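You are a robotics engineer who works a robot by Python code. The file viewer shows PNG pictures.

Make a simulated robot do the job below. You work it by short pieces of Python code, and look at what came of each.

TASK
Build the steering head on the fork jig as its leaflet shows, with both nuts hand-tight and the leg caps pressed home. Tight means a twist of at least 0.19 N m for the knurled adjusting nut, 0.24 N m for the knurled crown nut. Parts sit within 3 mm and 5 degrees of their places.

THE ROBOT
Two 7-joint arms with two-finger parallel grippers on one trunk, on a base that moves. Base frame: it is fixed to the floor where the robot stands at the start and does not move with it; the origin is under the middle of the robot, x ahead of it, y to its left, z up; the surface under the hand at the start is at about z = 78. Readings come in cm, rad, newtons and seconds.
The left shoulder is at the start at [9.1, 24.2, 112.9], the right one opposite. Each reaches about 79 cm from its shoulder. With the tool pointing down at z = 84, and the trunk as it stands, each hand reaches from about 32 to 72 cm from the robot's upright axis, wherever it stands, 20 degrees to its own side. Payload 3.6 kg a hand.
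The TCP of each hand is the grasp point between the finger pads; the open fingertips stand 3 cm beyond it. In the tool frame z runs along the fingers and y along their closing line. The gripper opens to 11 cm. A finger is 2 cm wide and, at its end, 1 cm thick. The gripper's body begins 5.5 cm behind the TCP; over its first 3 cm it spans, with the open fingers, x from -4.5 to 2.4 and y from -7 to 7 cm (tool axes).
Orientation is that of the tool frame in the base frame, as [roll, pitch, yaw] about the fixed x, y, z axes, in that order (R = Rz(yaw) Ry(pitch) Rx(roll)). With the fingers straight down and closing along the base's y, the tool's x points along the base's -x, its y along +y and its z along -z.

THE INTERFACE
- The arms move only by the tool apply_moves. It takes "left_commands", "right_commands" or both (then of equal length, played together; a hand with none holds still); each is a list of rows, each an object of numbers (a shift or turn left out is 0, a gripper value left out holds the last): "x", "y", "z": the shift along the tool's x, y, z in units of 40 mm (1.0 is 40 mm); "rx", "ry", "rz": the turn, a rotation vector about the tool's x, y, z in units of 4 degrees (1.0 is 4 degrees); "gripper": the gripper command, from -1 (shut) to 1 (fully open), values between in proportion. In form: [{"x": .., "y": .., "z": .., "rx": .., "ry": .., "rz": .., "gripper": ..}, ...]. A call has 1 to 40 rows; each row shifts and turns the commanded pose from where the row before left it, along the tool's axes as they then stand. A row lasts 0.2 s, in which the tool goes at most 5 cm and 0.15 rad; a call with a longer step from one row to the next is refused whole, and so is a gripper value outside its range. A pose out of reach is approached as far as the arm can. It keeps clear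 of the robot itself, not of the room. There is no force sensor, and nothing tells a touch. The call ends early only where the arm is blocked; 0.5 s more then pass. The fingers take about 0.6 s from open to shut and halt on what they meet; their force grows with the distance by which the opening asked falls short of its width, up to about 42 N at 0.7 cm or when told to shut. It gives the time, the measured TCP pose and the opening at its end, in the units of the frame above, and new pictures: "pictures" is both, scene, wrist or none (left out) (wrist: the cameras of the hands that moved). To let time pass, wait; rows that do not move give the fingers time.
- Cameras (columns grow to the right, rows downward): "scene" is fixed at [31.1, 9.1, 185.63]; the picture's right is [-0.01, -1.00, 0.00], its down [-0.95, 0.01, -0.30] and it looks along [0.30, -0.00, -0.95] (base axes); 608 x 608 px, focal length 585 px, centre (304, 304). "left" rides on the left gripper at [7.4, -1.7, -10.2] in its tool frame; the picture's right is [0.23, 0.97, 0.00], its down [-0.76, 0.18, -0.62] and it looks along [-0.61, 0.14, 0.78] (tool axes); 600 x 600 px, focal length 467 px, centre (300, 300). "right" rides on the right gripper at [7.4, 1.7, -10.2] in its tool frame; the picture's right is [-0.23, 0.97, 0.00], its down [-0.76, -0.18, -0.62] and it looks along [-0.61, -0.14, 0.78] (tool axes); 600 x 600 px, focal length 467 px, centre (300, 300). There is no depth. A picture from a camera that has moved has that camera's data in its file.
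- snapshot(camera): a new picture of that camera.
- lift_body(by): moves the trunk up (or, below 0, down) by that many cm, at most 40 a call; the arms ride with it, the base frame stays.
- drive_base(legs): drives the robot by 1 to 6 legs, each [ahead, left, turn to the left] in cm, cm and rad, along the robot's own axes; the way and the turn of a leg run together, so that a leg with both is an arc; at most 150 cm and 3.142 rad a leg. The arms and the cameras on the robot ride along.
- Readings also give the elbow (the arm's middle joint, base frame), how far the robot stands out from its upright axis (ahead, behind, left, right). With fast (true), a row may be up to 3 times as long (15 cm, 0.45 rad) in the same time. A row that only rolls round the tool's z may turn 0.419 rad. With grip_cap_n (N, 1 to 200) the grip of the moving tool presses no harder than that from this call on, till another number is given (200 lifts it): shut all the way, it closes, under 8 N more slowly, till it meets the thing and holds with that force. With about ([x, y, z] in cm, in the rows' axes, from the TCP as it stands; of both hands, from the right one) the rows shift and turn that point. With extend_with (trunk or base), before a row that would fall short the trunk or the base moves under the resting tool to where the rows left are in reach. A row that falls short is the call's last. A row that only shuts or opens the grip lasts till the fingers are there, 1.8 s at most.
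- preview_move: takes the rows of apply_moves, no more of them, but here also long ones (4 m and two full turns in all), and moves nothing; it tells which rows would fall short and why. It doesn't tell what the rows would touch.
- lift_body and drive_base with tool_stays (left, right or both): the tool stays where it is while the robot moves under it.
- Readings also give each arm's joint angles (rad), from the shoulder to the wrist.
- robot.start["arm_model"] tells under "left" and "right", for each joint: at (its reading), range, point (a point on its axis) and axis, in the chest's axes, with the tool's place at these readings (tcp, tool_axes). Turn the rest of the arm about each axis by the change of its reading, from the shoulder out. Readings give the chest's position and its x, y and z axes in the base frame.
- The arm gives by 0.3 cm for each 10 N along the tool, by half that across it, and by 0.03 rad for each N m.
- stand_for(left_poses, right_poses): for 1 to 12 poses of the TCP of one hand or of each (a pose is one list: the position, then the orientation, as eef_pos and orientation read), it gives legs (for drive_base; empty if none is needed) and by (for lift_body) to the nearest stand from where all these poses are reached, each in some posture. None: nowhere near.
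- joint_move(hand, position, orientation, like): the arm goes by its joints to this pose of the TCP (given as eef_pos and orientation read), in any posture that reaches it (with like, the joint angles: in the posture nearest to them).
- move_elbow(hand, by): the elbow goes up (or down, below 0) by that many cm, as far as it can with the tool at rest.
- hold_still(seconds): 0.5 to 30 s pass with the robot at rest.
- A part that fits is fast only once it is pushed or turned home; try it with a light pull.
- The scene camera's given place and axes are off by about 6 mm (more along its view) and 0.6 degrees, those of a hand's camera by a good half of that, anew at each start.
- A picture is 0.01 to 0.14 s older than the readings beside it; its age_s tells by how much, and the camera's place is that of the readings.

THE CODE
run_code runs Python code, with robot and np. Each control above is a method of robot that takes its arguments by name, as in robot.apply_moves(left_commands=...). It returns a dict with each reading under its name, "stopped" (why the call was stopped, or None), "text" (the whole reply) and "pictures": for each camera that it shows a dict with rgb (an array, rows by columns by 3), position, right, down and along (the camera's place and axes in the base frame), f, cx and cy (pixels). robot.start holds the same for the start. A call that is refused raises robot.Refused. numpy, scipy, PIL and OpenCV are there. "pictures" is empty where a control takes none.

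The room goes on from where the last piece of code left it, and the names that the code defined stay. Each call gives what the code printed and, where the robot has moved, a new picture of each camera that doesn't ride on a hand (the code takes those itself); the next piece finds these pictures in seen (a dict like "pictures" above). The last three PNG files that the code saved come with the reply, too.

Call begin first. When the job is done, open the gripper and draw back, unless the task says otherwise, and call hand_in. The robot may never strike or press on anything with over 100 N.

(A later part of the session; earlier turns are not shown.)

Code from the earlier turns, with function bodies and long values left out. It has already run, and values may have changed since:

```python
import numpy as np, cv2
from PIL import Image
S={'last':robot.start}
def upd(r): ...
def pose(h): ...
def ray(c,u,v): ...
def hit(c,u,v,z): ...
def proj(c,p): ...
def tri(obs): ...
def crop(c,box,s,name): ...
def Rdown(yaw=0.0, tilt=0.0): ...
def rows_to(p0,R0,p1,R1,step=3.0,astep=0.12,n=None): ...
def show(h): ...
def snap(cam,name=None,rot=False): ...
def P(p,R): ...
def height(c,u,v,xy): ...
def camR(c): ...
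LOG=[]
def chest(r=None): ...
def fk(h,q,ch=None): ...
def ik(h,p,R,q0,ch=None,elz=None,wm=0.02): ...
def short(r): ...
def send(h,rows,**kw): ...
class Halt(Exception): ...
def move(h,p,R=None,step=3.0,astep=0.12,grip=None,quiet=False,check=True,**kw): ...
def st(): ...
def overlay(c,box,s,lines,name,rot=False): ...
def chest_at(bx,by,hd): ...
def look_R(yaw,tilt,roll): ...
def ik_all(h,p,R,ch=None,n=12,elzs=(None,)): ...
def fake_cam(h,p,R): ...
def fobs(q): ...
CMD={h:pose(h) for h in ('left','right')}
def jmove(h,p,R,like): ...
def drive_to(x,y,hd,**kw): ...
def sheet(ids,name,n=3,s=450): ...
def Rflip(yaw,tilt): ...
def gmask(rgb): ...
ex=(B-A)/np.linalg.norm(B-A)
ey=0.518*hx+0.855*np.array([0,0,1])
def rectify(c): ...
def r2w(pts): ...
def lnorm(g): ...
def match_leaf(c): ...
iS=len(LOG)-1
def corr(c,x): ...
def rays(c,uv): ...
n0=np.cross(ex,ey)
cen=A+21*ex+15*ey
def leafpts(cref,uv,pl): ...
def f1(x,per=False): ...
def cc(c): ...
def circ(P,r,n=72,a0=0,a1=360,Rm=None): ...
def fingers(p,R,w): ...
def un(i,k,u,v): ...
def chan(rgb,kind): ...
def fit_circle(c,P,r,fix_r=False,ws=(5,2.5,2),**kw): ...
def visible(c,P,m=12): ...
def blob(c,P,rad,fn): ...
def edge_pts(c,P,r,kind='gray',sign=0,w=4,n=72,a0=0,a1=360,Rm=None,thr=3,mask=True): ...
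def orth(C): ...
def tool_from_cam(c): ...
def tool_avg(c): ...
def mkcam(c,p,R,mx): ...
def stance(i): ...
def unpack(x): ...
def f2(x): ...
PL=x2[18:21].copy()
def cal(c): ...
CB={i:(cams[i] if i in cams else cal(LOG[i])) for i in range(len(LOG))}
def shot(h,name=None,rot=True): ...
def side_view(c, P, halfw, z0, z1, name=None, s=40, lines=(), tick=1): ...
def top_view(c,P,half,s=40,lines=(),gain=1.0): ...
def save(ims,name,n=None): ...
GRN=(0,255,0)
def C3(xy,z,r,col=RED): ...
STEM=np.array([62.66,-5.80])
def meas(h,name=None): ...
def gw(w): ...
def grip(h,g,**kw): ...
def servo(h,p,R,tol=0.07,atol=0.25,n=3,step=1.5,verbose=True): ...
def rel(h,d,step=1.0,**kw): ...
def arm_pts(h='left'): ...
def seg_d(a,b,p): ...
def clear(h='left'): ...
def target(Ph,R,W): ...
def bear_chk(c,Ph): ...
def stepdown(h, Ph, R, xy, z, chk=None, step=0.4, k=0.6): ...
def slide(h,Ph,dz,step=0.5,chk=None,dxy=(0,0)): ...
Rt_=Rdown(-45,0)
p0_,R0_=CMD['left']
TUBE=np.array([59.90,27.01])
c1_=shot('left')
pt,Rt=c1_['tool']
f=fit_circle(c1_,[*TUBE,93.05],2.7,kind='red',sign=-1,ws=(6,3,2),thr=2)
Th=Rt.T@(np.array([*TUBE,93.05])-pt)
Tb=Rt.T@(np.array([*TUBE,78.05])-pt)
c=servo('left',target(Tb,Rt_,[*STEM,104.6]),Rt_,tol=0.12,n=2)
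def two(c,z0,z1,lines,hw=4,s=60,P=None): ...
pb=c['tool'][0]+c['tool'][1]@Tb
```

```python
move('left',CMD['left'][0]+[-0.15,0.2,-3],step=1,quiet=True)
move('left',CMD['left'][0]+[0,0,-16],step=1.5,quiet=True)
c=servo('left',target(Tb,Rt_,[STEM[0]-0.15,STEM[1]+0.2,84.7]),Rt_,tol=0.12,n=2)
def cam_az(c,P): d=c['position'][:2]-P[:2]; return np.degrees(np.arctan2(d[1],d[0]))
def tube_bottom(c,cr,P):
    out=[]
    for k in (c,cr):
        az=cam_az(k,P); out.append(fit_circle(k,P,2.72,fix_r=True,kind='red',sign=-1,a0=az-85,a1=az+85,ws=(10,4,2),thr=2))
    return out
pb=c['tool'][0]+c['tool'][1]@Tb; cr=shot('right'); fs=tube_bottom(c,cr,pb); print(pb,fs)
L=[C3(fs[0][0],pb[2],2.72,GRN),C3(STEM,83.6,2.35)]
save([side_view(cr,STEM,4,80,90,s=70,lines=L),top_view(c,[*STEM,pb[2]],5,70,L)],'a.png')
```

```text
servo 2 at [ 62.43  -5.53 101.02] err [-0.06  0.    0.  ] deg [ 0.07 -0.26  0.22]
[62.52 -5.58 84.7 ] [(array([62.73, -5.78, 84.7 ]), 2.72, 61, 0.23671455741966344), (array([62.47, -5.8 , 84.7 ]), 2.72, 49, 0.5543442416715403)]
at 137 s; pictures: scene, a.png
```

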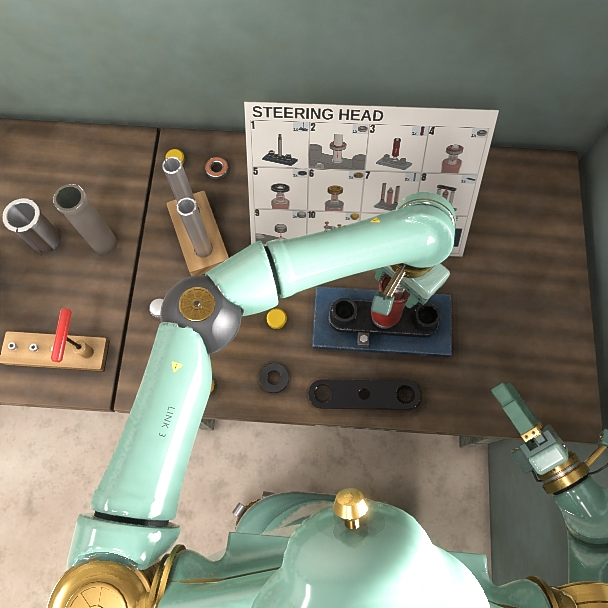

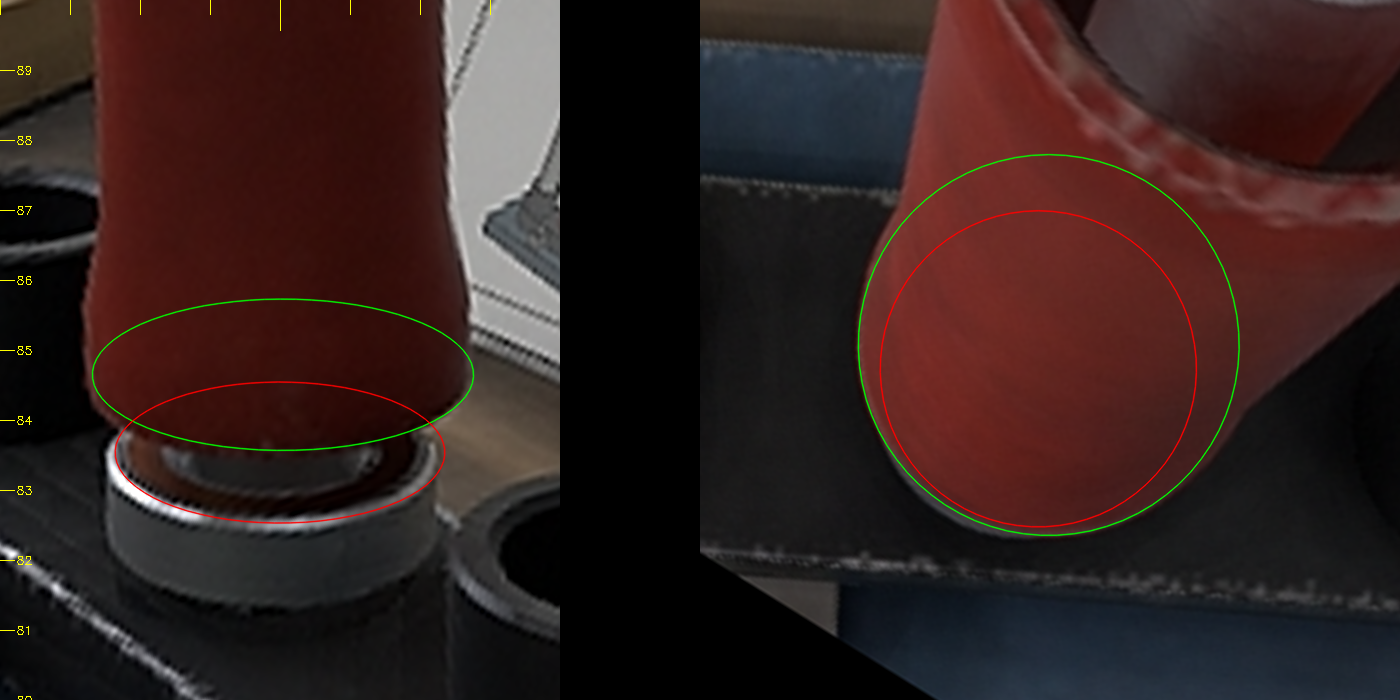

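```python
cur,lag0,c=slide('left',Tb,-0.7,step=0.35,dxy=(-0.05,0.05))
cr=shot('right'); a=side_view(cr,STEM,4,80,88,s=60)
for dz in (-0.3,-0.3,-0.3,-0.3,-0.3,-0.25,-0.25):
    cur,lag,c=slide('left',Tb,dz,step=0.15)
    if lag[2]-lag0[2]>0.3: break
cr=shot('right'); save([a,side_view(cr,STEM,4,80,88,s=60),np.rot90(c['rgb'],2)],'a.png')
```

```text
at [62.51 -5.65 84.16] lag [-0.34 -0.19  0.29] deg [0.03 0.14 0.1 ] w 5.44 
at [62.58 -5.51 83.7 ] lag [-0.29 -0.06  0.13] deg [0.08 0.06 0.12] w 5.44 
at [62.62 -5.47 83.49] lag [-0.23 -0.01  0.22] deg [0.04 0.14 0.04] w 5.44 
at [62.56 -5.52 83.16] lag [-0.24 -0.07  0.19] deg [0.05 0.29 0.09] w 5.44 
at [62.51 -5.5  82.92] lag [-0.35 -0.03  0.25] deg [-0.03  0.13  0.03] w 5.44 
at [62.48 -5.42 82.91] lag [-0.4  -0.    0.54] deg [0.17 0.   0.15] w 5.44 
at [62.56 -5.53 82.89] lag [-0.27 -0.01  0.77] deg [-0.19  0.19  0.12] w 5.44
at 142 s; pictures: scene, a.png
```

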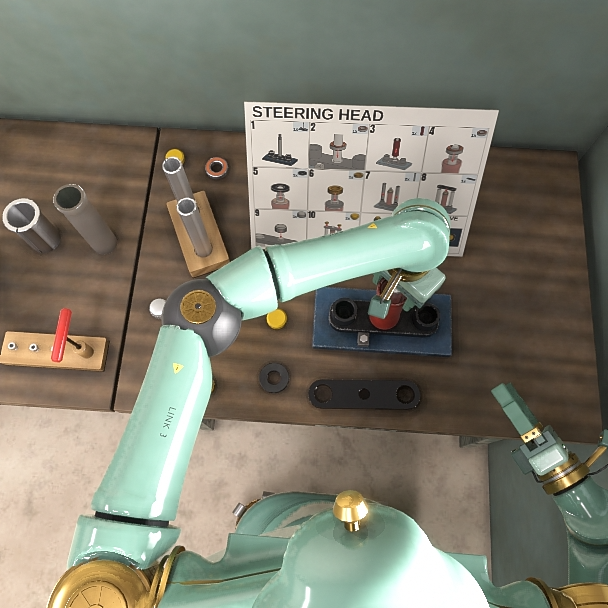

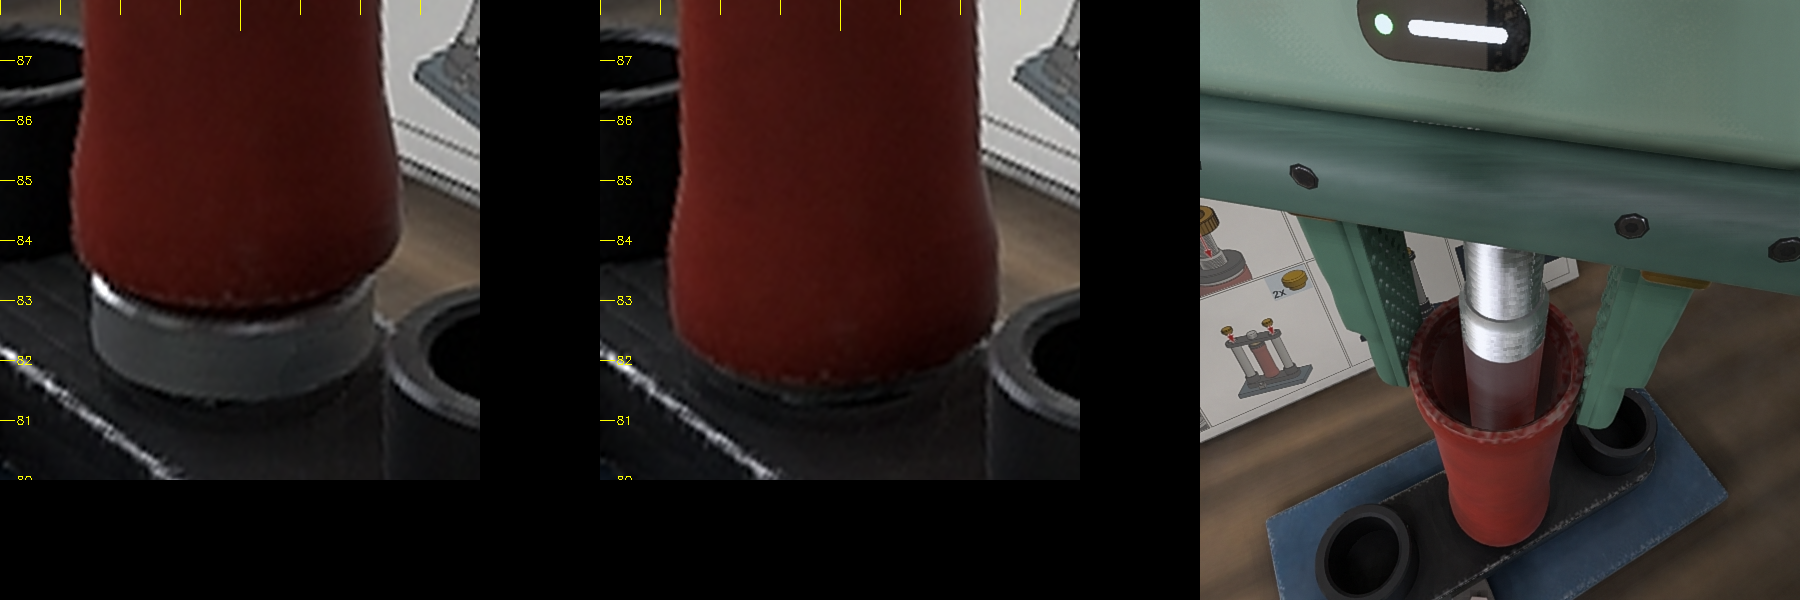

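```python
cur,lag,c=slide('left',Th,0.2,step=0.15,dxy=(0.15,-0.22))
cur,lag,c=slide('left',Th,0.25,step=0.15)
grip('left',gw(7.5))
rel('left',[0,0,4],step=1); c=shot('left')
print(fit_circle(c,[*STEM,97.85],2.7,kind='red',sign=-1,ws=(6,3,2),thr=2))
rel('left',[0,0,6],step=2)
cr=shot('right'); L=[C3(STEM,82.85,2.72),C3(STEM,97.85,2.72)]
save([side_view(cr,STEM,4,80,105,s=36,lines=L),top_view(c,[*STEM,97.85],4,90,L)],'a.png')
```

```text
at [62.62 -5.83 97.89] lag [-0.33 -0.13  0.57] deg [0.12 0.15 0.17] w 5.44 
at [62.64 -5.71 97.89] lag [-0.31 -0.    0.32] deg [0.02 0.31 0.16] w 5.44 
width 7.54 None
(array([62.75, -5.69, 97.85]), np.float64(2.713568968016029), 35, 0.23037785487543547)
at 146 s; pictures: scene, a.png
```

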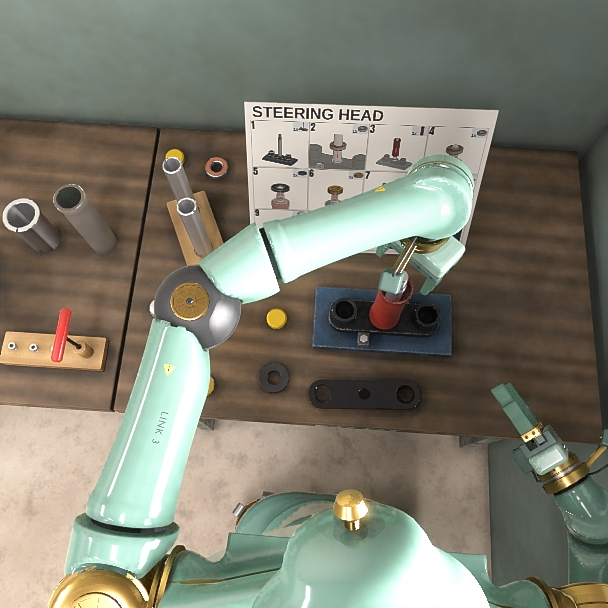

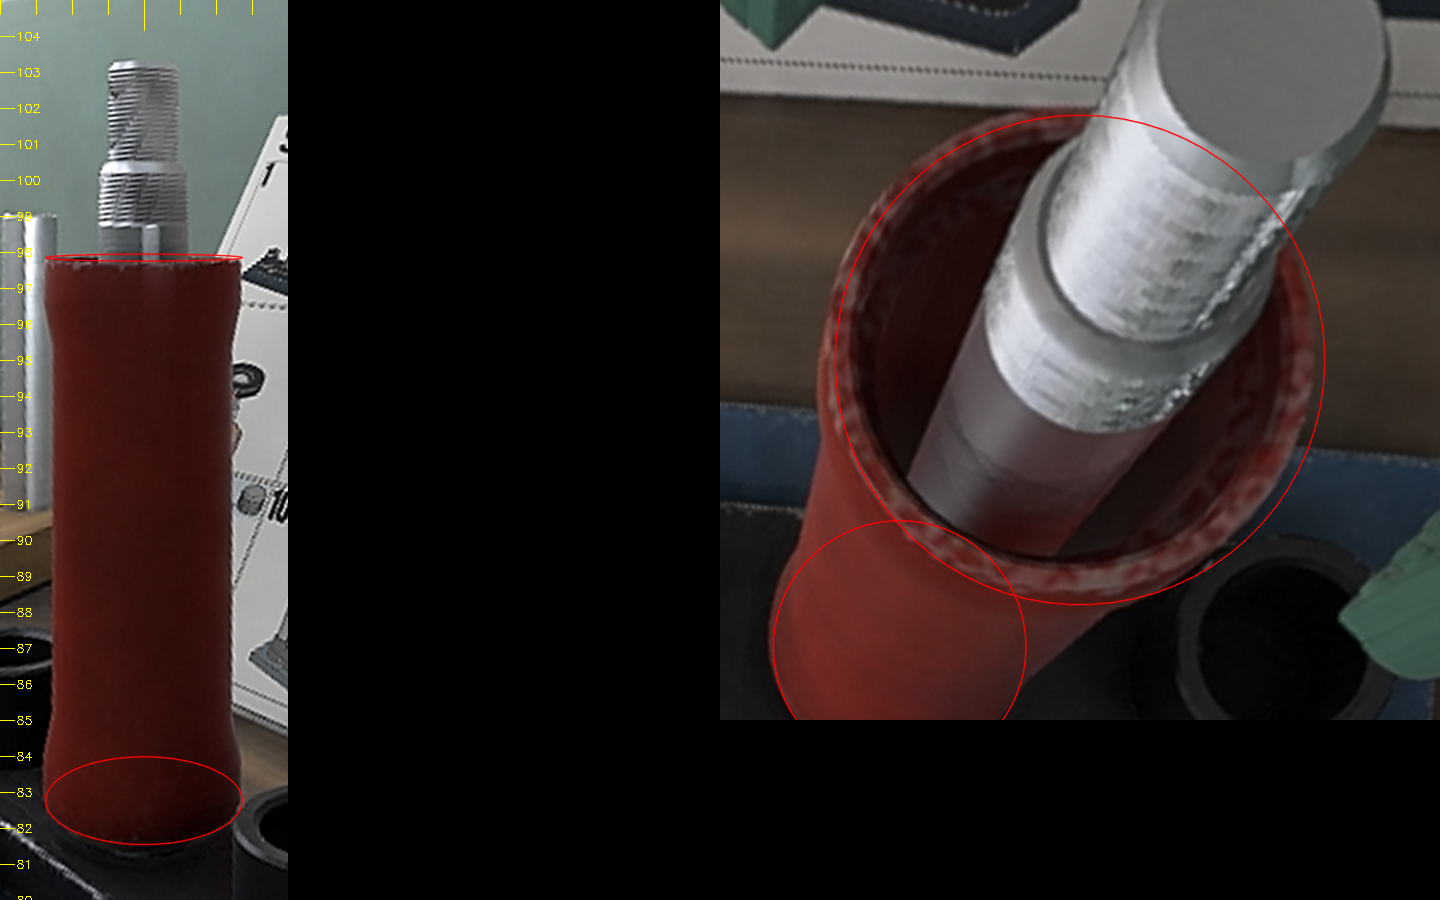

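```python
CS=CB[iS]
print('bear2',hit(CS,216.5,167,79.25),'cap2',hit(CS,175,157.5,80.45),'wall',hit(CS,200,130,78),hit(CS,20,120,78),hit(CS,560,150,78),'edge',hit(CS,300,425,78),hit(CS,120,413,78),hit(CS,590,441,78))
n=n0+PL[0]*ex+PL[1]*ey; o=cen+PL[2]*n0
for uv in ([245,102],[251,249.5],[498,110.5],[463,256]):
    d=rays(CS,np.array([uv],float))[0]; print('leaf',CS['position']+d*((o-CS['position'])@n)/(d@n))
for z in (98.5,99,99.5): print(z,hit(CS,186.5,206.5,z),hit(CS,172,165.5,z))
print('pipe',hit(CS,103,240,78),'wallR',hit(CS,490,500,0),hit(CS,580,152,78),hit(CS,603,440,78))
move('left',[64,10,114],Rdown(-20,10),quiet=True)
move('left',[68,30,112],Rdown(-15,15),quiet=True); c=shot('left'); a=np.rot90(c['rgb'],2); i1=c['id']
move('left',[70,38,112],Rdown(-35,15),quiet=True); c=shot('left'); b=np.rot90(c['rgb'],2); i2=c['id']
save([a,b],'a.png'); st()
```

```text
bear2 [96.53 26.95 79.25] cap2 [98.14 35.44 80.45] wall [106.45  31.05  78.  ] [109.43  70.28  78.  ] [100.61 -45.82  78.  ] edge [43.5   9.99 78.  ] [46.01 42.97 78.  ] [ 40.1  -42.31  78.  ]
leaf [ 93.2   18.47 104.63]
leaf [78.13 19.5  78.44]
leaf [ 91.07 -23.18 104.61]
leaf [ 76.15 -22.64  78.71]
98.5 [77.27 28.49 98.5 ] [85.11 31.38 98.5 ]
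99 [77.   28.38 99.  ] [84.8  31.25 99.  ]
99.5 [76.74 28.27 99.5 ] [84.49 31.12 99.5 ]
pipe [80.73 49.47 78.  ] wallR [ 29.58 -46.56   0.  ] [100.07 -49.99  78.  ] [ 40.25 -44.69  78.  ]
left [69.95, 37.38, 111.99] q [1.847, 1.058, -1.464, 1.515, 2.246, -1.876, 0.552] elb [40.74, 52.77, 123.42] w 7.54
right [44.31, -22.39, 96.84] q [-0.539, 0.269, 0.323, 2.368, -1.682, 0.764, -0.284] elb [-0.94, -26.97, 95.38] w 10.98
base [12.09, 5.22, -0.097] out [58.6, 29.7, 56.3, 41.2] chest [16.56, 4.73, 120.78]
at 151 s; pictures: scene, a.png
```

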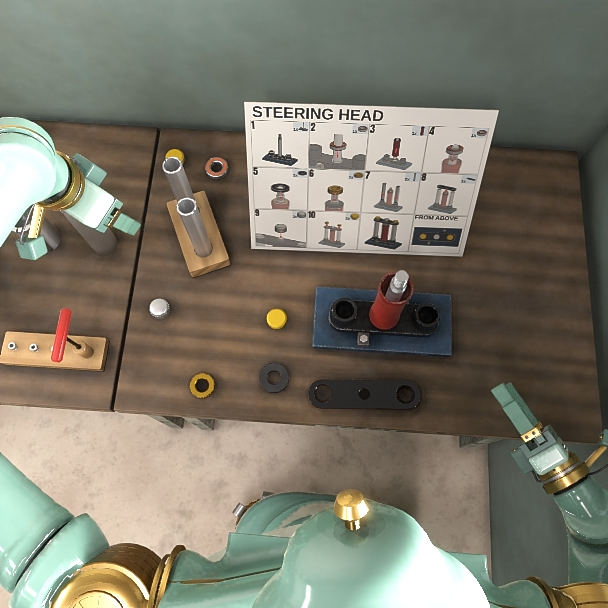

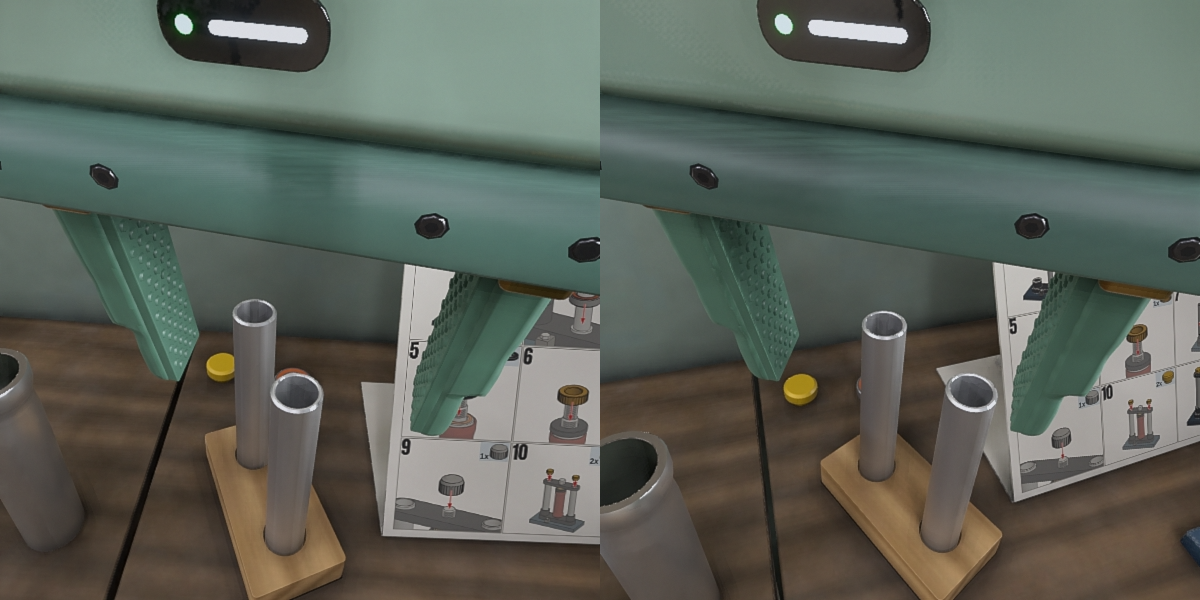

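```python
im=np.rot90(LOG[16]['rgb'],-1).copy()
im=(255*(im/255.)**0.6).astype(np.uint8)
crop(im,(170,170,330,600),3,'a.png')
for i in (i1,i2):
    print([np.round(f[0],2).tolist()+[round(float(f[1]),2),f[2]] for P0 in ([77,28.4,99],[84.8,31.25,99]) for f in [fit_circle(CB[i],P0,1.6,ws=(8,4,2),sign=-1)] if f])
crop((255*(LOG[4]['rgb']/255.)**0.6).astype(np.uint8),(250,0,600,200),3,'b.png')
```

```text
[[76.93, 28.49, 99.0, 1.64, 62], [84.79, 31.36, 99.0, 1.65, 65]]
[[76.9, 28.54, 99.0, 1.61, 60], [84.77, 31.35, 99.0, 1.65, 70]]
at 151 s; pictures: a.png, b.png
```

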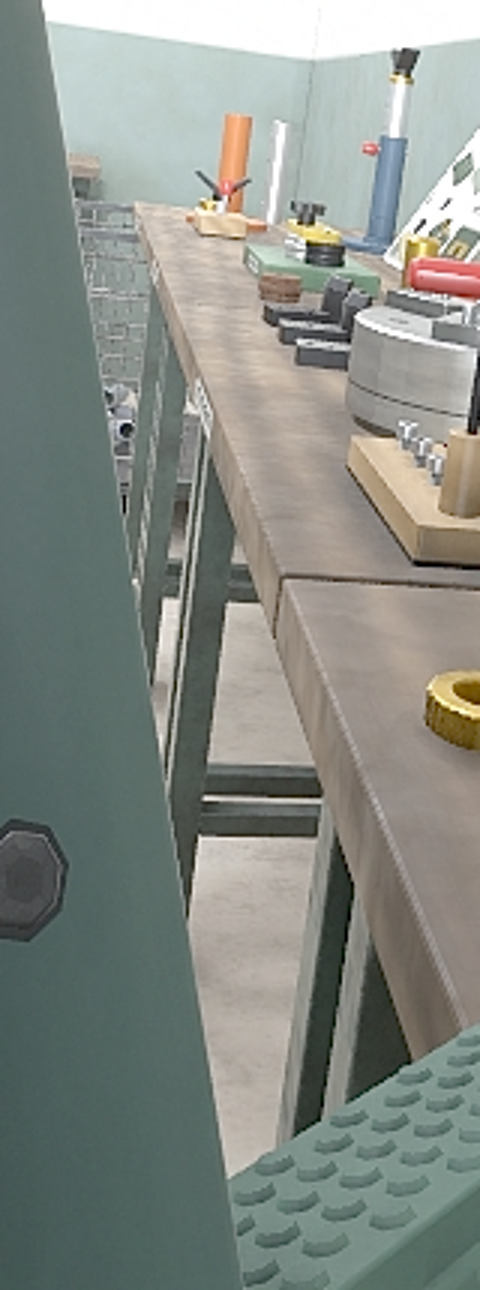

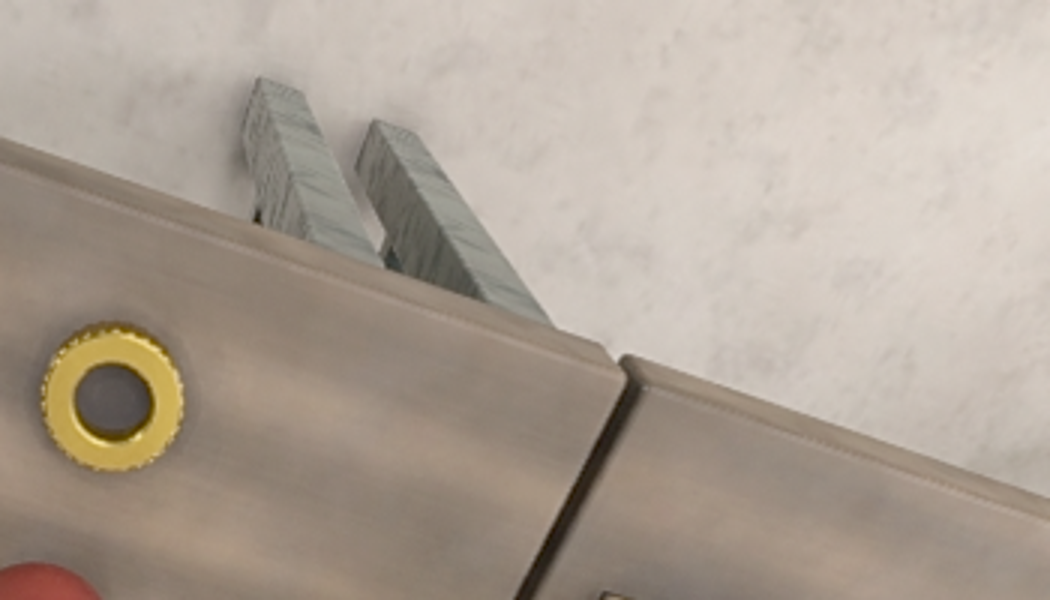

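```python
B0=np.array([-0.19,7.97])
save([side_view(CB[i],B0,28,20,110,s=9,tick=10,lines=[C3(B0,76,12),C3(B0,76,17,GRN)]) for i in (12,13)],'a.png')
LEGA=np.array([76.92,28.5]);LEGB=np.array([84.78,31.35]);BEAR2=np.array([96.53,26.95]);CAP2=np.array([98.14,35.44])
q0=np.array(S['last']['left_joint angles'])
for stn in ((26,12,-0.55),(27,12,-0.7),(27,16,-0.7)):
  ch=chest_at(*stn); print(stn)
  for p,R in (([*BEAR2,81.2],Rdown(-90,0)),([*BEAR2,108],Rdown(-90,0)),([*CAP2,82],Rdown(-90,0)),([*CAP2,82],Rdown(-60,15))):
    for elz in (None,160):
        q,e,pts=ik('left',np.array(p),R,q0,ch,elz=elz); print('  ',p,q,round(e,2),'elb',pts[3],'sh',pts[1],'legB',round(seg_d(pts[3],pts[5],np.array([*LEGB,99])),1))
```

```text
(26, 12, -0.55)
   [np.float64(96.53), np.float64(26.95), 81.2] [ 1.01  0.85 -0.97  0.91  1.67 -1.61 -0.57] 0.0 elb [ 70.99  38.4  107.58] sh [ 43.96  29.27 120.56] legB 4.4
   [np.float64(96.53), np.float64(26.95), 81.2] [ 1.69  0.75 -2.57  0.92  2.58 -0.98 -0.9 ] 0.02 elb [ 74.83  34.1  118.01] sh [ 43.96  29.27 120.56] legB 8.7
   [np.float64(96.53), np.float64(26.95), 108] [ 1.77  1.06 -1.46  1.19  2.3  -2.17 -0.15] 0.0 elb [ 72.44  42.26 122.17] sh [ 43.96  29.27 120.56] legB 25.7
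   [np.float64(96.53), np.float64(26.95), 108] [ 2.38  0.9  -2.57  1.19  2.6  -1.62 -0.52] 0.01 elb [ 71.19  40.15 131.63] sh [ 43.97  29.27 120.56] legB 29.7
   [np.float64(98.14), np.float64(35.44), 82] [ 1.01  0.92 -0.92  0.75  1.72 -1.59 -0.82] 0.0 elb [ 70.73  40.53 108.77] sh [ 43.96  29.27 120.56] legB 8.3
   [np.float64(98.14), np.float64(35.44), 82] [ 1.65  0.85 -2.57  0.76  2.72 -1.06 -1.13] 0.03 elb [ 74.05  37.29 117.01] sh [ 43.96  29.27 120.56] legB 10.2
   [np.float64(98.14), np.float64(35.44), 82] [ 0.78  1.02 -0.68  0.91  1.78 -1.38 -0.45] 0.0 elb [ 68.11  44.56 107.69] sh [ 43.96  29.27 120.56] legB 10.8
   [np.float64(98.14), np.float64(35.44), 82] [ 1.69  0.99 -2.57  0.91  2.86 -0.81 -0.9 ] 0.02 elb [ 72.79  41.32 118.03] sh [ 43.96  29.27 120.56] legB 11.7
(27, 12, -0.7)
   [np.float64(96.53), np.float64(26.95), 81.2] [ 0.8   1.15 -0.94  1.17  1.78 -1.48 -0.51] 0.0 elb [ 73.11  40.81 110.05] sh [ 47.34  26.39 120.56] legB 5.8
   [np.float64(96.53), np.float64(26.95), 81.2] [ 1.79  1.06 -2.57  1.17  2.33 -0.91 -0.77] 0.01 elb [ 77.14  36.08 119.67] sh [ 47.34  26.39 120.56] legB 9.4
   [np.float64(96.53), np.float64(26.95), 108] [ 1.75  1.37 -1.42  1.4   2.33 -2.21 -0.06] 0.0 elb [ 73.52  43.61 121.46] sh [ 47.34  26.39 120.56] legB 25.4
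   [np.float64(96.53), np.float64(26.95), 108] [ 2.62  1.26 -2.57  1.4   2.41 -1.83 -0.29] 0.01 elb [ 72.69  43.32 127.85] sh [ 47.34  26.39 120.56] legB 28.5
   [np.float64(98.14), np.float64(35.44), 82] [ 0.75  1.25 -0.93  1.02  1.89 -1.42 -0.77] 0.0 elb [ 72.36  43.07 111.71] sh [ 47.34  26.39 120.56] legB 9.9
   [np.float64(98.14), np.float64(35.44), 82] [ 1.77  1.18 -2.57  1.02  2.46 -0.97 -1.03] 0.01 elb [ 75.84  39.35 119.06] sh [ 47.34  26.39 120.56] legB 11.3
   [np.float64(98.14), np.float64(35.44), 82] [ 0.57  1.36 -0.9   1.11  2.09 -1.05 -0.52] 0.0 elb [ 70.72  46.06 113.56] sh [ 47.34  26.39 120.56] legB 11.9
   [np.float64(98.14), np.float64(35.44), 82] [ 1.8   1.31 -2.57  1.11  2.61 -0.75 -0.82] 0.01 elb [ 73.87  43.01 119.11] sh [ 47.34  26.39 120.56] legB 12.2
(27, 16, -0.7)
   [np.float64(96.53), np.float64(26.95), 81.2] [ 0.88  1.08 -1.    1.16  1.75 -1.51 -0.42] 0.0 elb [ 73.98  42.58 109.42] sh [ 47.34  30.39 120.56] legB 5.9
   [np.float64(96.53), np.float64(26.95), 81.2] [ 1.78  0.98 -2.57  1.16  2.35 -0.9  -0.7 ] 0.01 elb [ 77.88  37.41 119.73] sh [ 47.34  30.39 120.56] legB 9.4
   [np.float64(96.53), np.float64(26.95), 108] [ 1.78  1.29 -1.47  1.4   2.33 -2.18  0.  ] 0.0 elb [ 74.83  45.4  121.83] sh [ 47.34  30.39 120.56] legB 25.8
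   [np.float64(96.53), np.float64(26.95), 108] [ 2.55  1.15 -2.57  1.4   2.45 -1.74 -0.28] 0.01 elb [ 73.77  44.62 129.6 ] sh [ 47.34  30.39 120.56] legB 29.2
   [np.float64(98.14), np.float64(35.44), 82] [ 0.82  1.2  -0.96  1.06  1.84 -1.46 -0.66] 0.0 elb [ 73.01  45.67 111.08] sh [ 47.34  30.39 120.56] legB 10.5
   [np.float64(98.14), np.float64(35.44), 82] [ 1.78  1.11 -2.57  1.07  2.43 -0.96 -0.93] 0.01 elb [ 76.6   41.56 119.37] sh [ 47.34  30.39 120.56] legB 11.8
   [np.float64(98.14), np.float64(35.44), 82] [ 0.52  1.29 -0.73  1.17  1.93 -1.13 -0.35] 0.0 elb [ 70.82  49.19 111.75] sh [ 47.34  30.39 120.56] legB 12.4
   [np.float64(98.14), np.float64(35.44), 82] [ 1.82  1.26 -2.57  1.17  2.51 -0.71 -0.69] 0.01 elb [ 74.74  45.58 119.46] sh [ 47.34  30.39 120.56] legB 12.7
at 151 s; pictures: a.png
```

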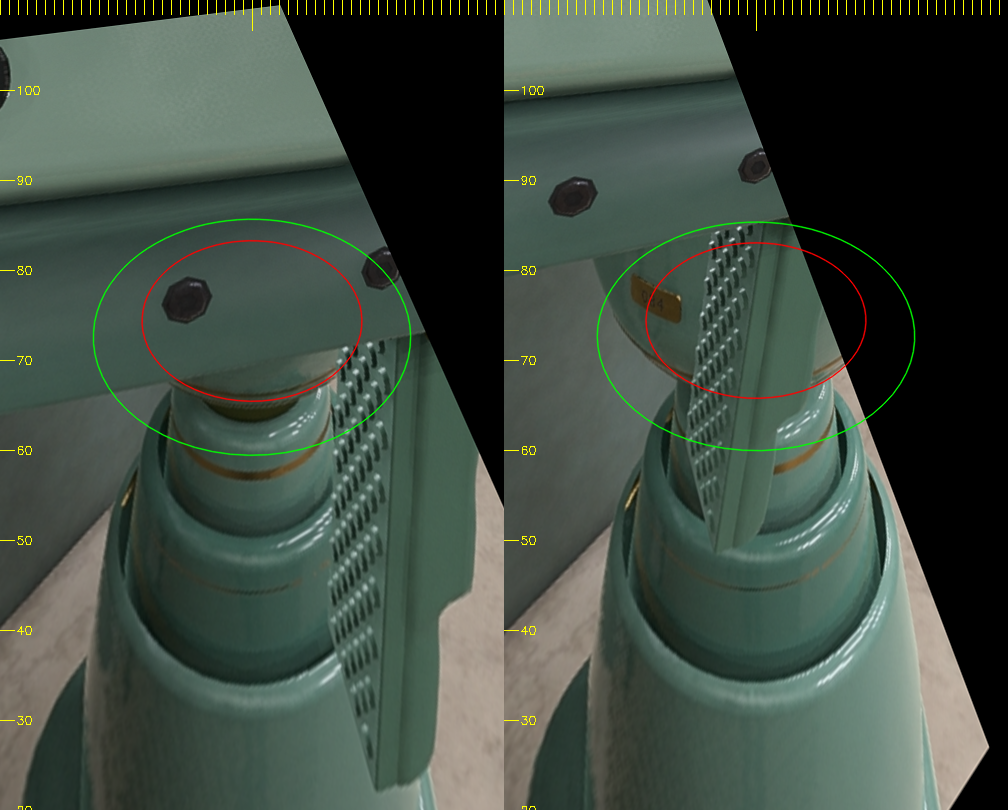

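```python
move('left',[62,38,118],Rdown(-55,0),quiet=True)
drive_to(12,15,-0.7)
drive_to(22,15,-0.7)
drive_to(27,15,-0.7)
```

```text
stopped None
left [71.59, 13.72, 118.4] q [2.133, 1.07, -1.618, 1.634, 2.731, -2.419, 0.651] elb [61.21, 38.83, 127.8] w 7.54
right [22.76, -26.02, 96.84] q [-0.539, 0.269, 0.323, 2.368, -1.682, 0.764, -0.284] elb [-17.39, -4.19, 95.41] w 10.98
base [11.94, 15.38, -0.699] out [52.5, 31.4, 56.7, 41.2] chest [15.49, 12.17, 120.81]
stopped None
left [81.51, 13.47, 118.4] q [2.133, 1.07, -1.618, 1.634, 2.731, -2.419, 0.651] elb [71.34, 38.94, 128.13] w 7.54
right [32.74, -26.24, 96.89] q [-0.539, 0.269, 0.323, 2.368, -1.682, 0.764, -0.284] elb [-7.02, -4.57, 95.31] w 10.98
base [21.73, 15.0, -0.695] out [52.5, 30.7, 56.6, 41.2] chest [25.37, 11.87, 120.82]
stopped None
left [86.81, 13.28, 118.25] q [2.133, 1.07, -1.618, 1.634, 2.731, -2.419, 0.651] elb [76.89, 38.88, 127.95] w 7.54
right [38.03, -26.37, 96.87] q [-0.539, 0.269, 0.323, 2.368, -1.682, 0.764, -0.284] elb [-1.6, -4.66, 95.46] w 10.98
base [27.2, 14.68, -0.703] out [52.6, 32.8, 56.7, 41.1] chest [30.75, 11.91, 120.84]
at 159 s; pictures: scene
```

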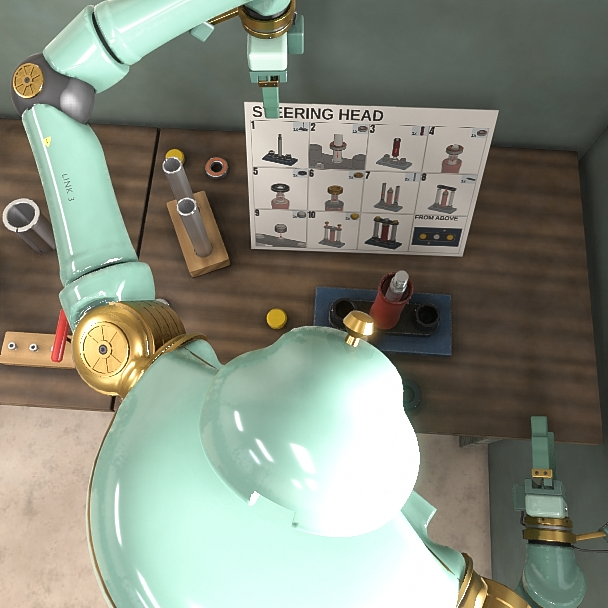

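```python
OBST={'legA':[*LEGA,99],'legB':[*LEGB,99],'pipe':[80.7,49.5,96],'leaf':[93.2,18.5,104.6],'hex':[56,53,92],'stem':[*STEM,103]}
def elbow(h,by):
    r=upd(robot.move_elbow(hand=h,by=by)); print('elbow',r[h+'_elbow'],r['stopped'],r[h+'_joint angles'])
R2=Rdown(-90,0)
move('left',[92,28,114],R2,quiet=True,grip=gw(6.6)); clear()
move('left',[95.5,28,102],R2,quiet=True,step=2); clear()
elbow('left',8); clear()
c=shot('left'); print(c['tool'][0],fit_circle(c,[*BEAR2,79.25],2.07,kind='orange',sign=-1,ws=(8,3,2)))
Image.fromarray(np.rot90(c['rgb'],2)).save('l.png'); st()
```

```text
elbow [ 72.81  47.62 123.24] wrist [ 91.89  28.27 133.21] {'legA': 29.5, 'legB': 29.8, 'pipe': 28.4, 'leaf': 30.2, 'hex': 33.4, 'stem': 42.0}
elbow [ 73.31  47.12 120.67] wrist [ 95.34  28.35 121.17] {'legA': 24.9, 'legB': 22.5, 'pipe': 25.6, 'leaf': 19.4, 'hex': 32.2, 'stem': 42.0}
elbow [73.34, 46.68, 125.89] None [2.522, 1.309, -2.562, 1.515, 2.281, -1.67, -0.278]
elbow [ 73.28  46.57 125.72] wrist [ 95.39  28.4  121.32] {'legA': 26.9, 'legB': 24.0, 'pipe': 29.6, 'leaf': 19.6, 'hex': 34.8, 'stem': 41.8}
[ 95.36  28.28 102.11] (array([96.58, 26.99, 79.25]), np.float64(2.0679919575036765), 72, 0.053012385871800176)
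left [95.31, 28.29, 102.13] q [2.522, 1.309, -2.562, 1.515, 2.281, -1.67, -0.278] elb [73.34, 46.68, 125.89] w 6.65
right [37.9, -26.24, 96.94] q [-0.541, 0.271, 0.328, 2.379, -1.689, 0.764, -0.271] elb [-2.0, -4.46, 95.26] w 10.98
base [27.17, 14.68, -0.703] out [49.5, 32.8, 61.3, 41.2] chest [30.77, 11.89, 120.6]
at 164 s; pictures: scene, l.png
```

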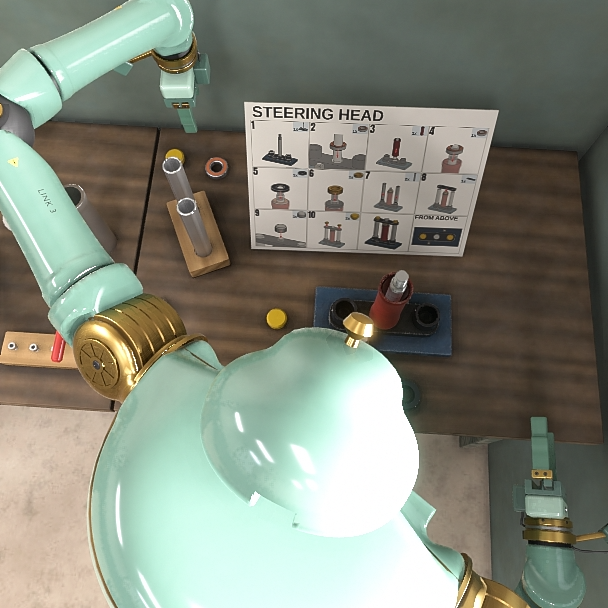

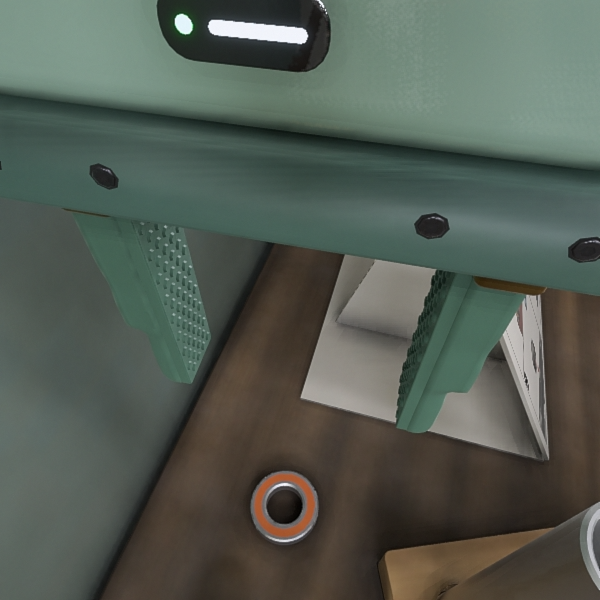

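```python
print('wall',hit(c,600-170,600-460,78),'sheet',hit(c,600-302,600-398,78))
def clear(h='left'):
    q=arm_pts(h); print('elbow',q[3],'wrist',q[5],{k:round(float(min(seg_d(q[3],q[4],np.array(v)),seg_d(q[4],q[5],np.array(v)),seg_d(q[1],q[3],np.array(v)))),1) for k,v in OBST.items()})
BEAR2=np.array([96.58,26.99])
move('left',[*BEAR2,95],R2,step=2); clear()
move('left',[*BEAR2,90],R2,step=1.5); clear()
elbow('left',6); clear()
move('left',[*BEAR2,86],R2,step=1); clear()
c=shot('left'); Image.fromarray(np.rot90(c['rgb'],2)).save('l.png')
cs=cal(snap('scene')); crop(cs,(60,0,300,240),4,'a.png')
```

```text
wall [105.9   25.53  78.  ] sheet [97.3  18.27 78.  ]
left p [96.59 27.01 95.25] err [0.01 0.02 0.25] aerr [ 0.06 -0.09 -0.1 ] w 6.65 t 165.9 stop None
elbow [ 74.88  44.52 122.78] wrist [ 96.42  27.15 114.3 ] {'legA': 23.0, 'legB': 18.8, 'pipe': 26.2, 'leaf': 13.4, 'hex': 34.0, 'stem': 41.6}
left p [96.47 27.16 90.23] err [-0.11  0.17  0.23] aerr [ 0.06  0.03 -0.05] w 6.65 t 167.3 stop None
elbow [ 75.34  43.83 120.13] wrist [ 96.37  27.16 109.25] {'legA': 19.8, 'legB': 14.7, 'pipe': 23.2, 'leaf': 10.3, 'hex': 33.0, 'stem': 41.8}
elbow [76.09, 42.4, 122.99] None [2.072, 1.19, -2.489, 1.381, 2.185, -1.229, -0.482]
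elbow [ 76.01  42.5  123.13] wrist [ 96.42  27.24 109.38] {'legA': 20.7, 'legB': 15.5, 'pipe': 25.5, 'leaf': 10.5, 'hex': 34.9, 'stem': 42.0}
left p [96.66 27.21 86.12] err [0.08 0.22 0.12] aerr [ 0.06  0.03 -0.05] w 6.65 t 170.2 stop None
elbow [ 76.65  41.39 120.55] wrist [ 96.6   27.17 105.13] {'legA': 18.4, 'legB': 12.5, 'pipe': 23.3, 'leaf': 9.3, 'hex': 33.9, 'stem': 41.4}
at 170 s; pictures: scene, l.png, a.png
```

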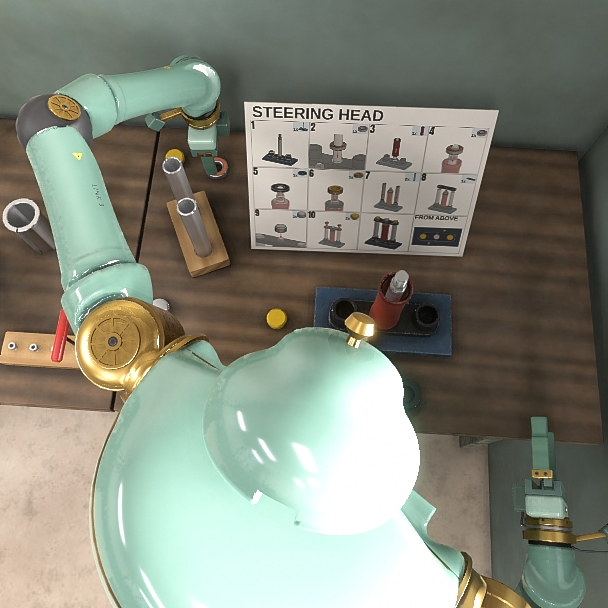

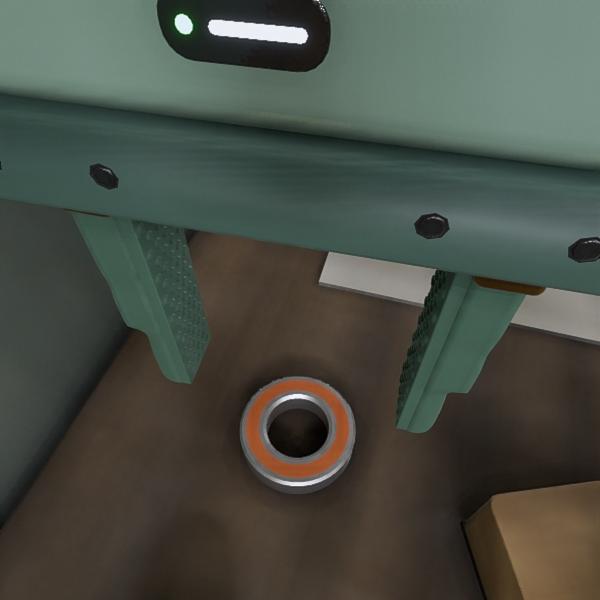

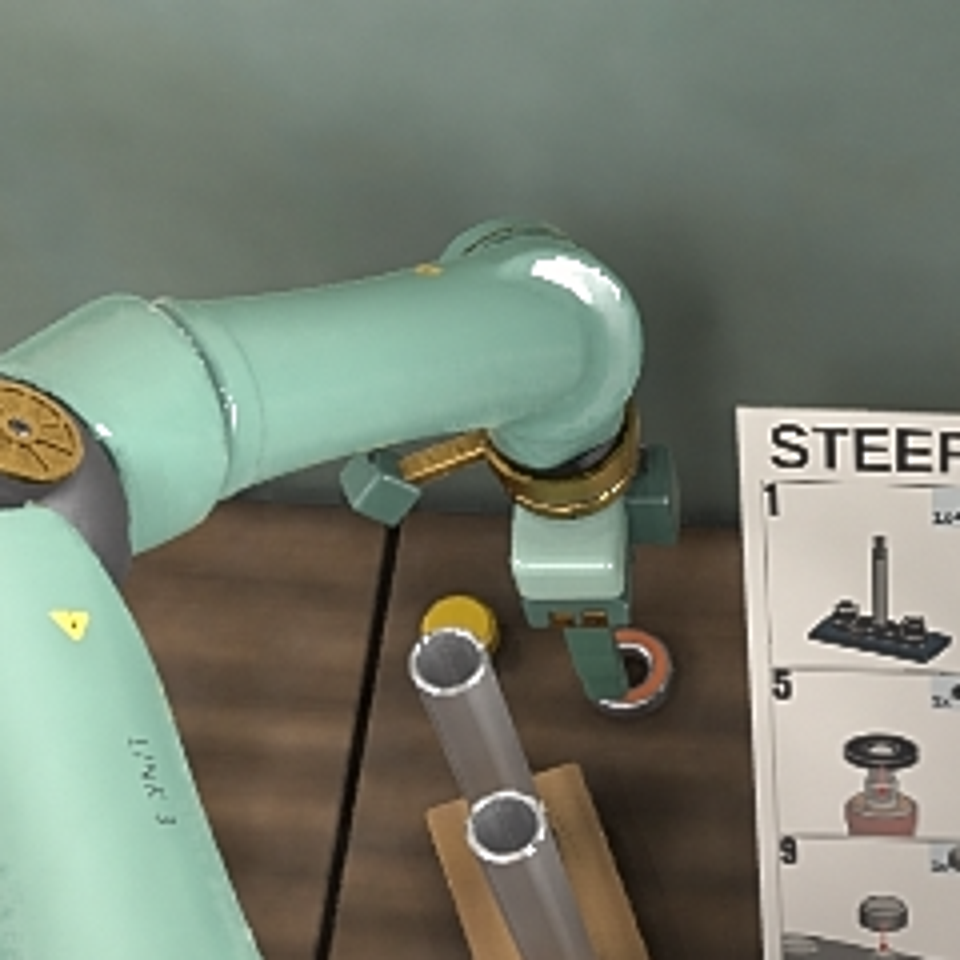

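```python
f=fit_circle(c,[*BEAR2,79.25],2.07,kind='orange',sign=-1,ws=(8,3,2)); print(f)
BEAR2=(BEAR2+f[0][:2])/2
elbow('left',4)
move('left',[BEAR2[0]-0.05,BEAR2[1]-0.15,82.5],R2,step=1); clear()
rel('left',[0,0,-0.9],step=0.45)
c=servo('left',[*BEAR2,81.55],R2,n=2); clear()
print(fit_circle(c,[*BEAR2,79.25],2.07,kind='orange',sign=-1,ws=(8,3,2)))
grip('left',-1,grip_cap_n=35)
c1_=shot('left'); f=fit_circle(c1_,[*BEAR2,79.25],2.07,kind='orange',sign=-1); pt,Rt=c1_['tool']; Bh=Rt.T@(f[0]-pt); Nh=Rt.T@np.array([0,0,1.]); print(f,pt,Bh,Nh)
rel('left',[0,0,4],step=1); c=shot('left'); print(bear_chk(c,Bh)); clear()
save([np.rot90(c1_['rgb'],2),np.rot90(c['rgb'],2)],'l.png')
```

```text
(array([96.6 , 27.02, 79.25]), np.float64(2.070416887033507), 72, 0.05321733831871317)
elbow [77.03, 40.34, 121.91] None [1.97, 1.126, -2.536, 1.311, 2.222, -1.079, -0.576]
left p [96.42 27.25 82.54] err [-0.12  0.4   0.04] aerr [ 0.06  0.03 -0.05] w 6.65 t 172.5 stop None
elbow [ 77.32  39.56 119.33] wrist [ 96.61  27.14 101.67] {'legA': 16.8, 'legB': 10.5, 'pipe': 22.4, 'leaf': 9.7, 'hex': 34.1, 'stem': 41.6}
servo 2 at [96.49 27.09 81.58] err [-0.1   0.09  0.03] deg [ 0.01  0.05 -0.01]
elbow [ 76.99  40.1  117.94] wrist [ 96.39  27.12 100.81] {'legA': 16.1, 'legB': 9.6, 'pipe': 21.2, 'leaf': 9.9, 'hex': 33.3, 'stem': 41.7}
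(array([96.61, 27.06, 79.25]), np.float64(2.072164110811473), 72, 0.0573069680825161)
width 4.6 None
(array([96.44, 27.03, 79.25]), np.float64(2.0731342328768534), 72, 0.07462976216800472) [96.47 27.08 81.6 ] [-0.05 -0.02  2.35] [-0. -0. -1.]
(array([96.45, 26.97, 83.35]), (array([ 0., -0.]), 2.073, 72))
elbow [ 75.98  42.47 118.72] wrist [ 96.28  27.18 104.83] {'legA': 17.6, 'legB': 11.7, 'pipe': 21.6, 'leaf': 9.2, 'hex': 32.7, 'stem': 41.6}
at 177 s; pictures: scene, l.png
```

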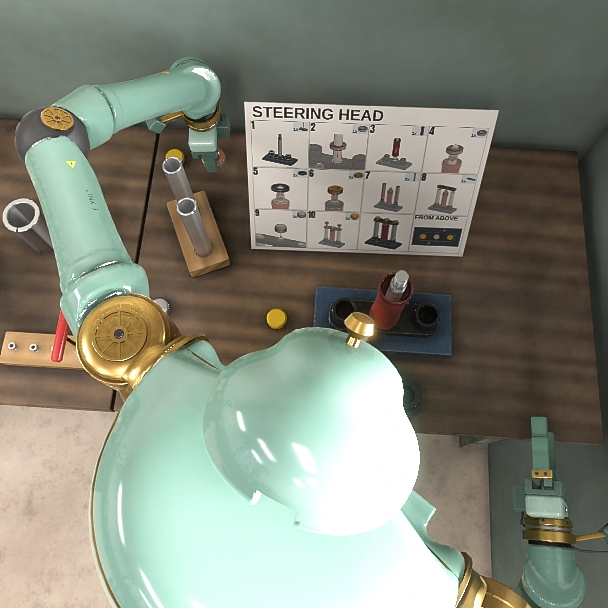

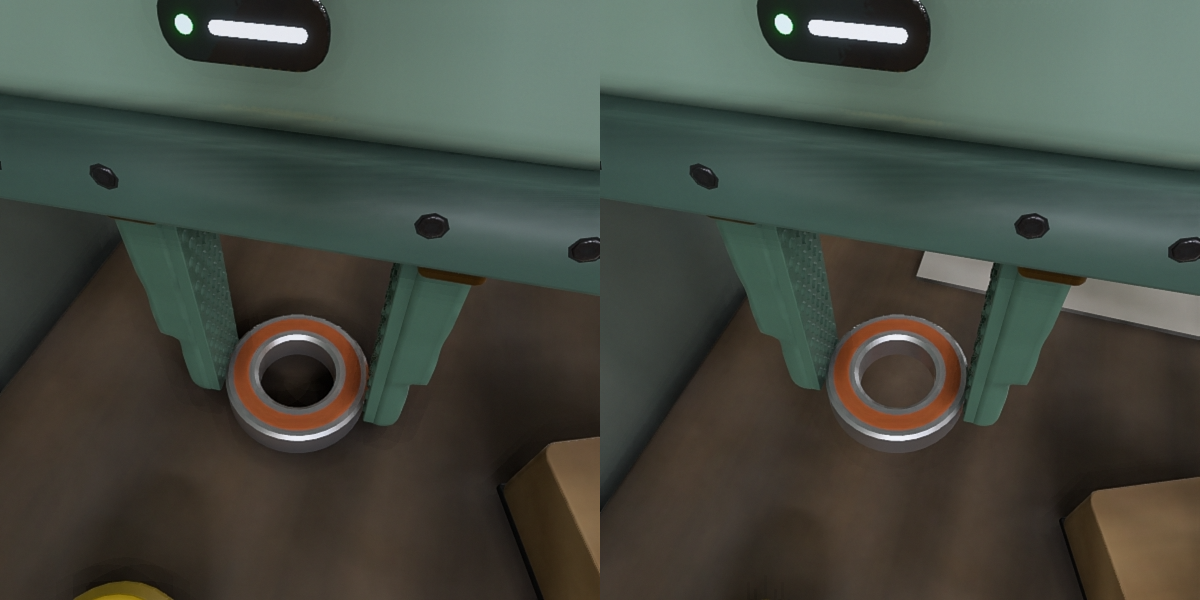

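```python
move('left',[96,27.5,112],R2,step=2.5,quiet=True); clear()
move('left',[87,16,116],R2,step=2.5,quiet=True); clear()
drive_to(12,15,-0.7)
drive_to(12,15,-0.1)
drive_to(12,5,-0.1)
c=shot('left'); print(bear_chk(c,Bh))
```

```text
elbow [ 73.94  45.63 125.07] wrist [ 95.89  27.86 131.43] {'legA': 29.6, 'legB': 30.0, 'pipe': 30.1, 'leaf': 28.5, 'hex': 34.8, 'stem': 41.9}
elbow [ 75.11  41.9  128.99] wrist [ 86.93  16.22 135.21] {'legA': 30.7, 'legB': 32.7, 'pipe': 34.3, 'leaf': 30.8, 'hex': 37.0, 'stem': 41.9}
stopped None
left [71.77, 16.66, 115.96] q [2.351, 1.148, -1.944, 1.709, 2.632, -2.196, 0.44] elb [59.86, 42.29, 128.88] w 4.6
right [23.04, -25.96, 96.89] q [-0.539, 0.269, 0.325, 2.368, -1.684, 0.766, -0.284] elb [-17.02, -4.32, 95.63] w 10.98
base [11.82, 15.36, -0.695] out [51.0, 31.7, 58.6, 41.1] chest [15.71, 12.26, 120.75]
stopped None
left [60.57, 49.96, 116.15] q [2.351, 1.148, -1.944, 1.71, 2.632, -2.196, 0.442] elb [36.29, 64.41, 129.25] w 4.6
right [44.66, -12.99, 96.78] q [-0.539, 0.269, 0.325, 2.368, -1.684, 0.766, -0.284] elb [-0.47, -17.6, 95.69] w 10.98
base [12.07, 14.68, -0.087] out [50.9, 29.4, 58.5, 41.2] chest [16.86, 14.28, 120.81]
stopped None
left [60.79, 40.12, 116.14] q [2.351, 1.148, -1.944, 1.71, 2.632, -2.196, 0.44] elb [36.83, 54.65, 128.89] w 4.6
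right [44.21, -22.72, 96.86] q [-0.539, 0.269, 0.325, 2.368, -1.684, 0.766, -0.284] elb [-1.2, -26.76, 95.42] w 10.98
base [12.32, 5.13, -0.1] out [50.8, 29.0, 58.6, 41.1] chest [16.72, 4.84, 120.83]
(array([ 60.78,  39.98, 113.78]), (array([ 0.  , -0.01]), 2.073, 71))
at 187 s; pictures: scene
```

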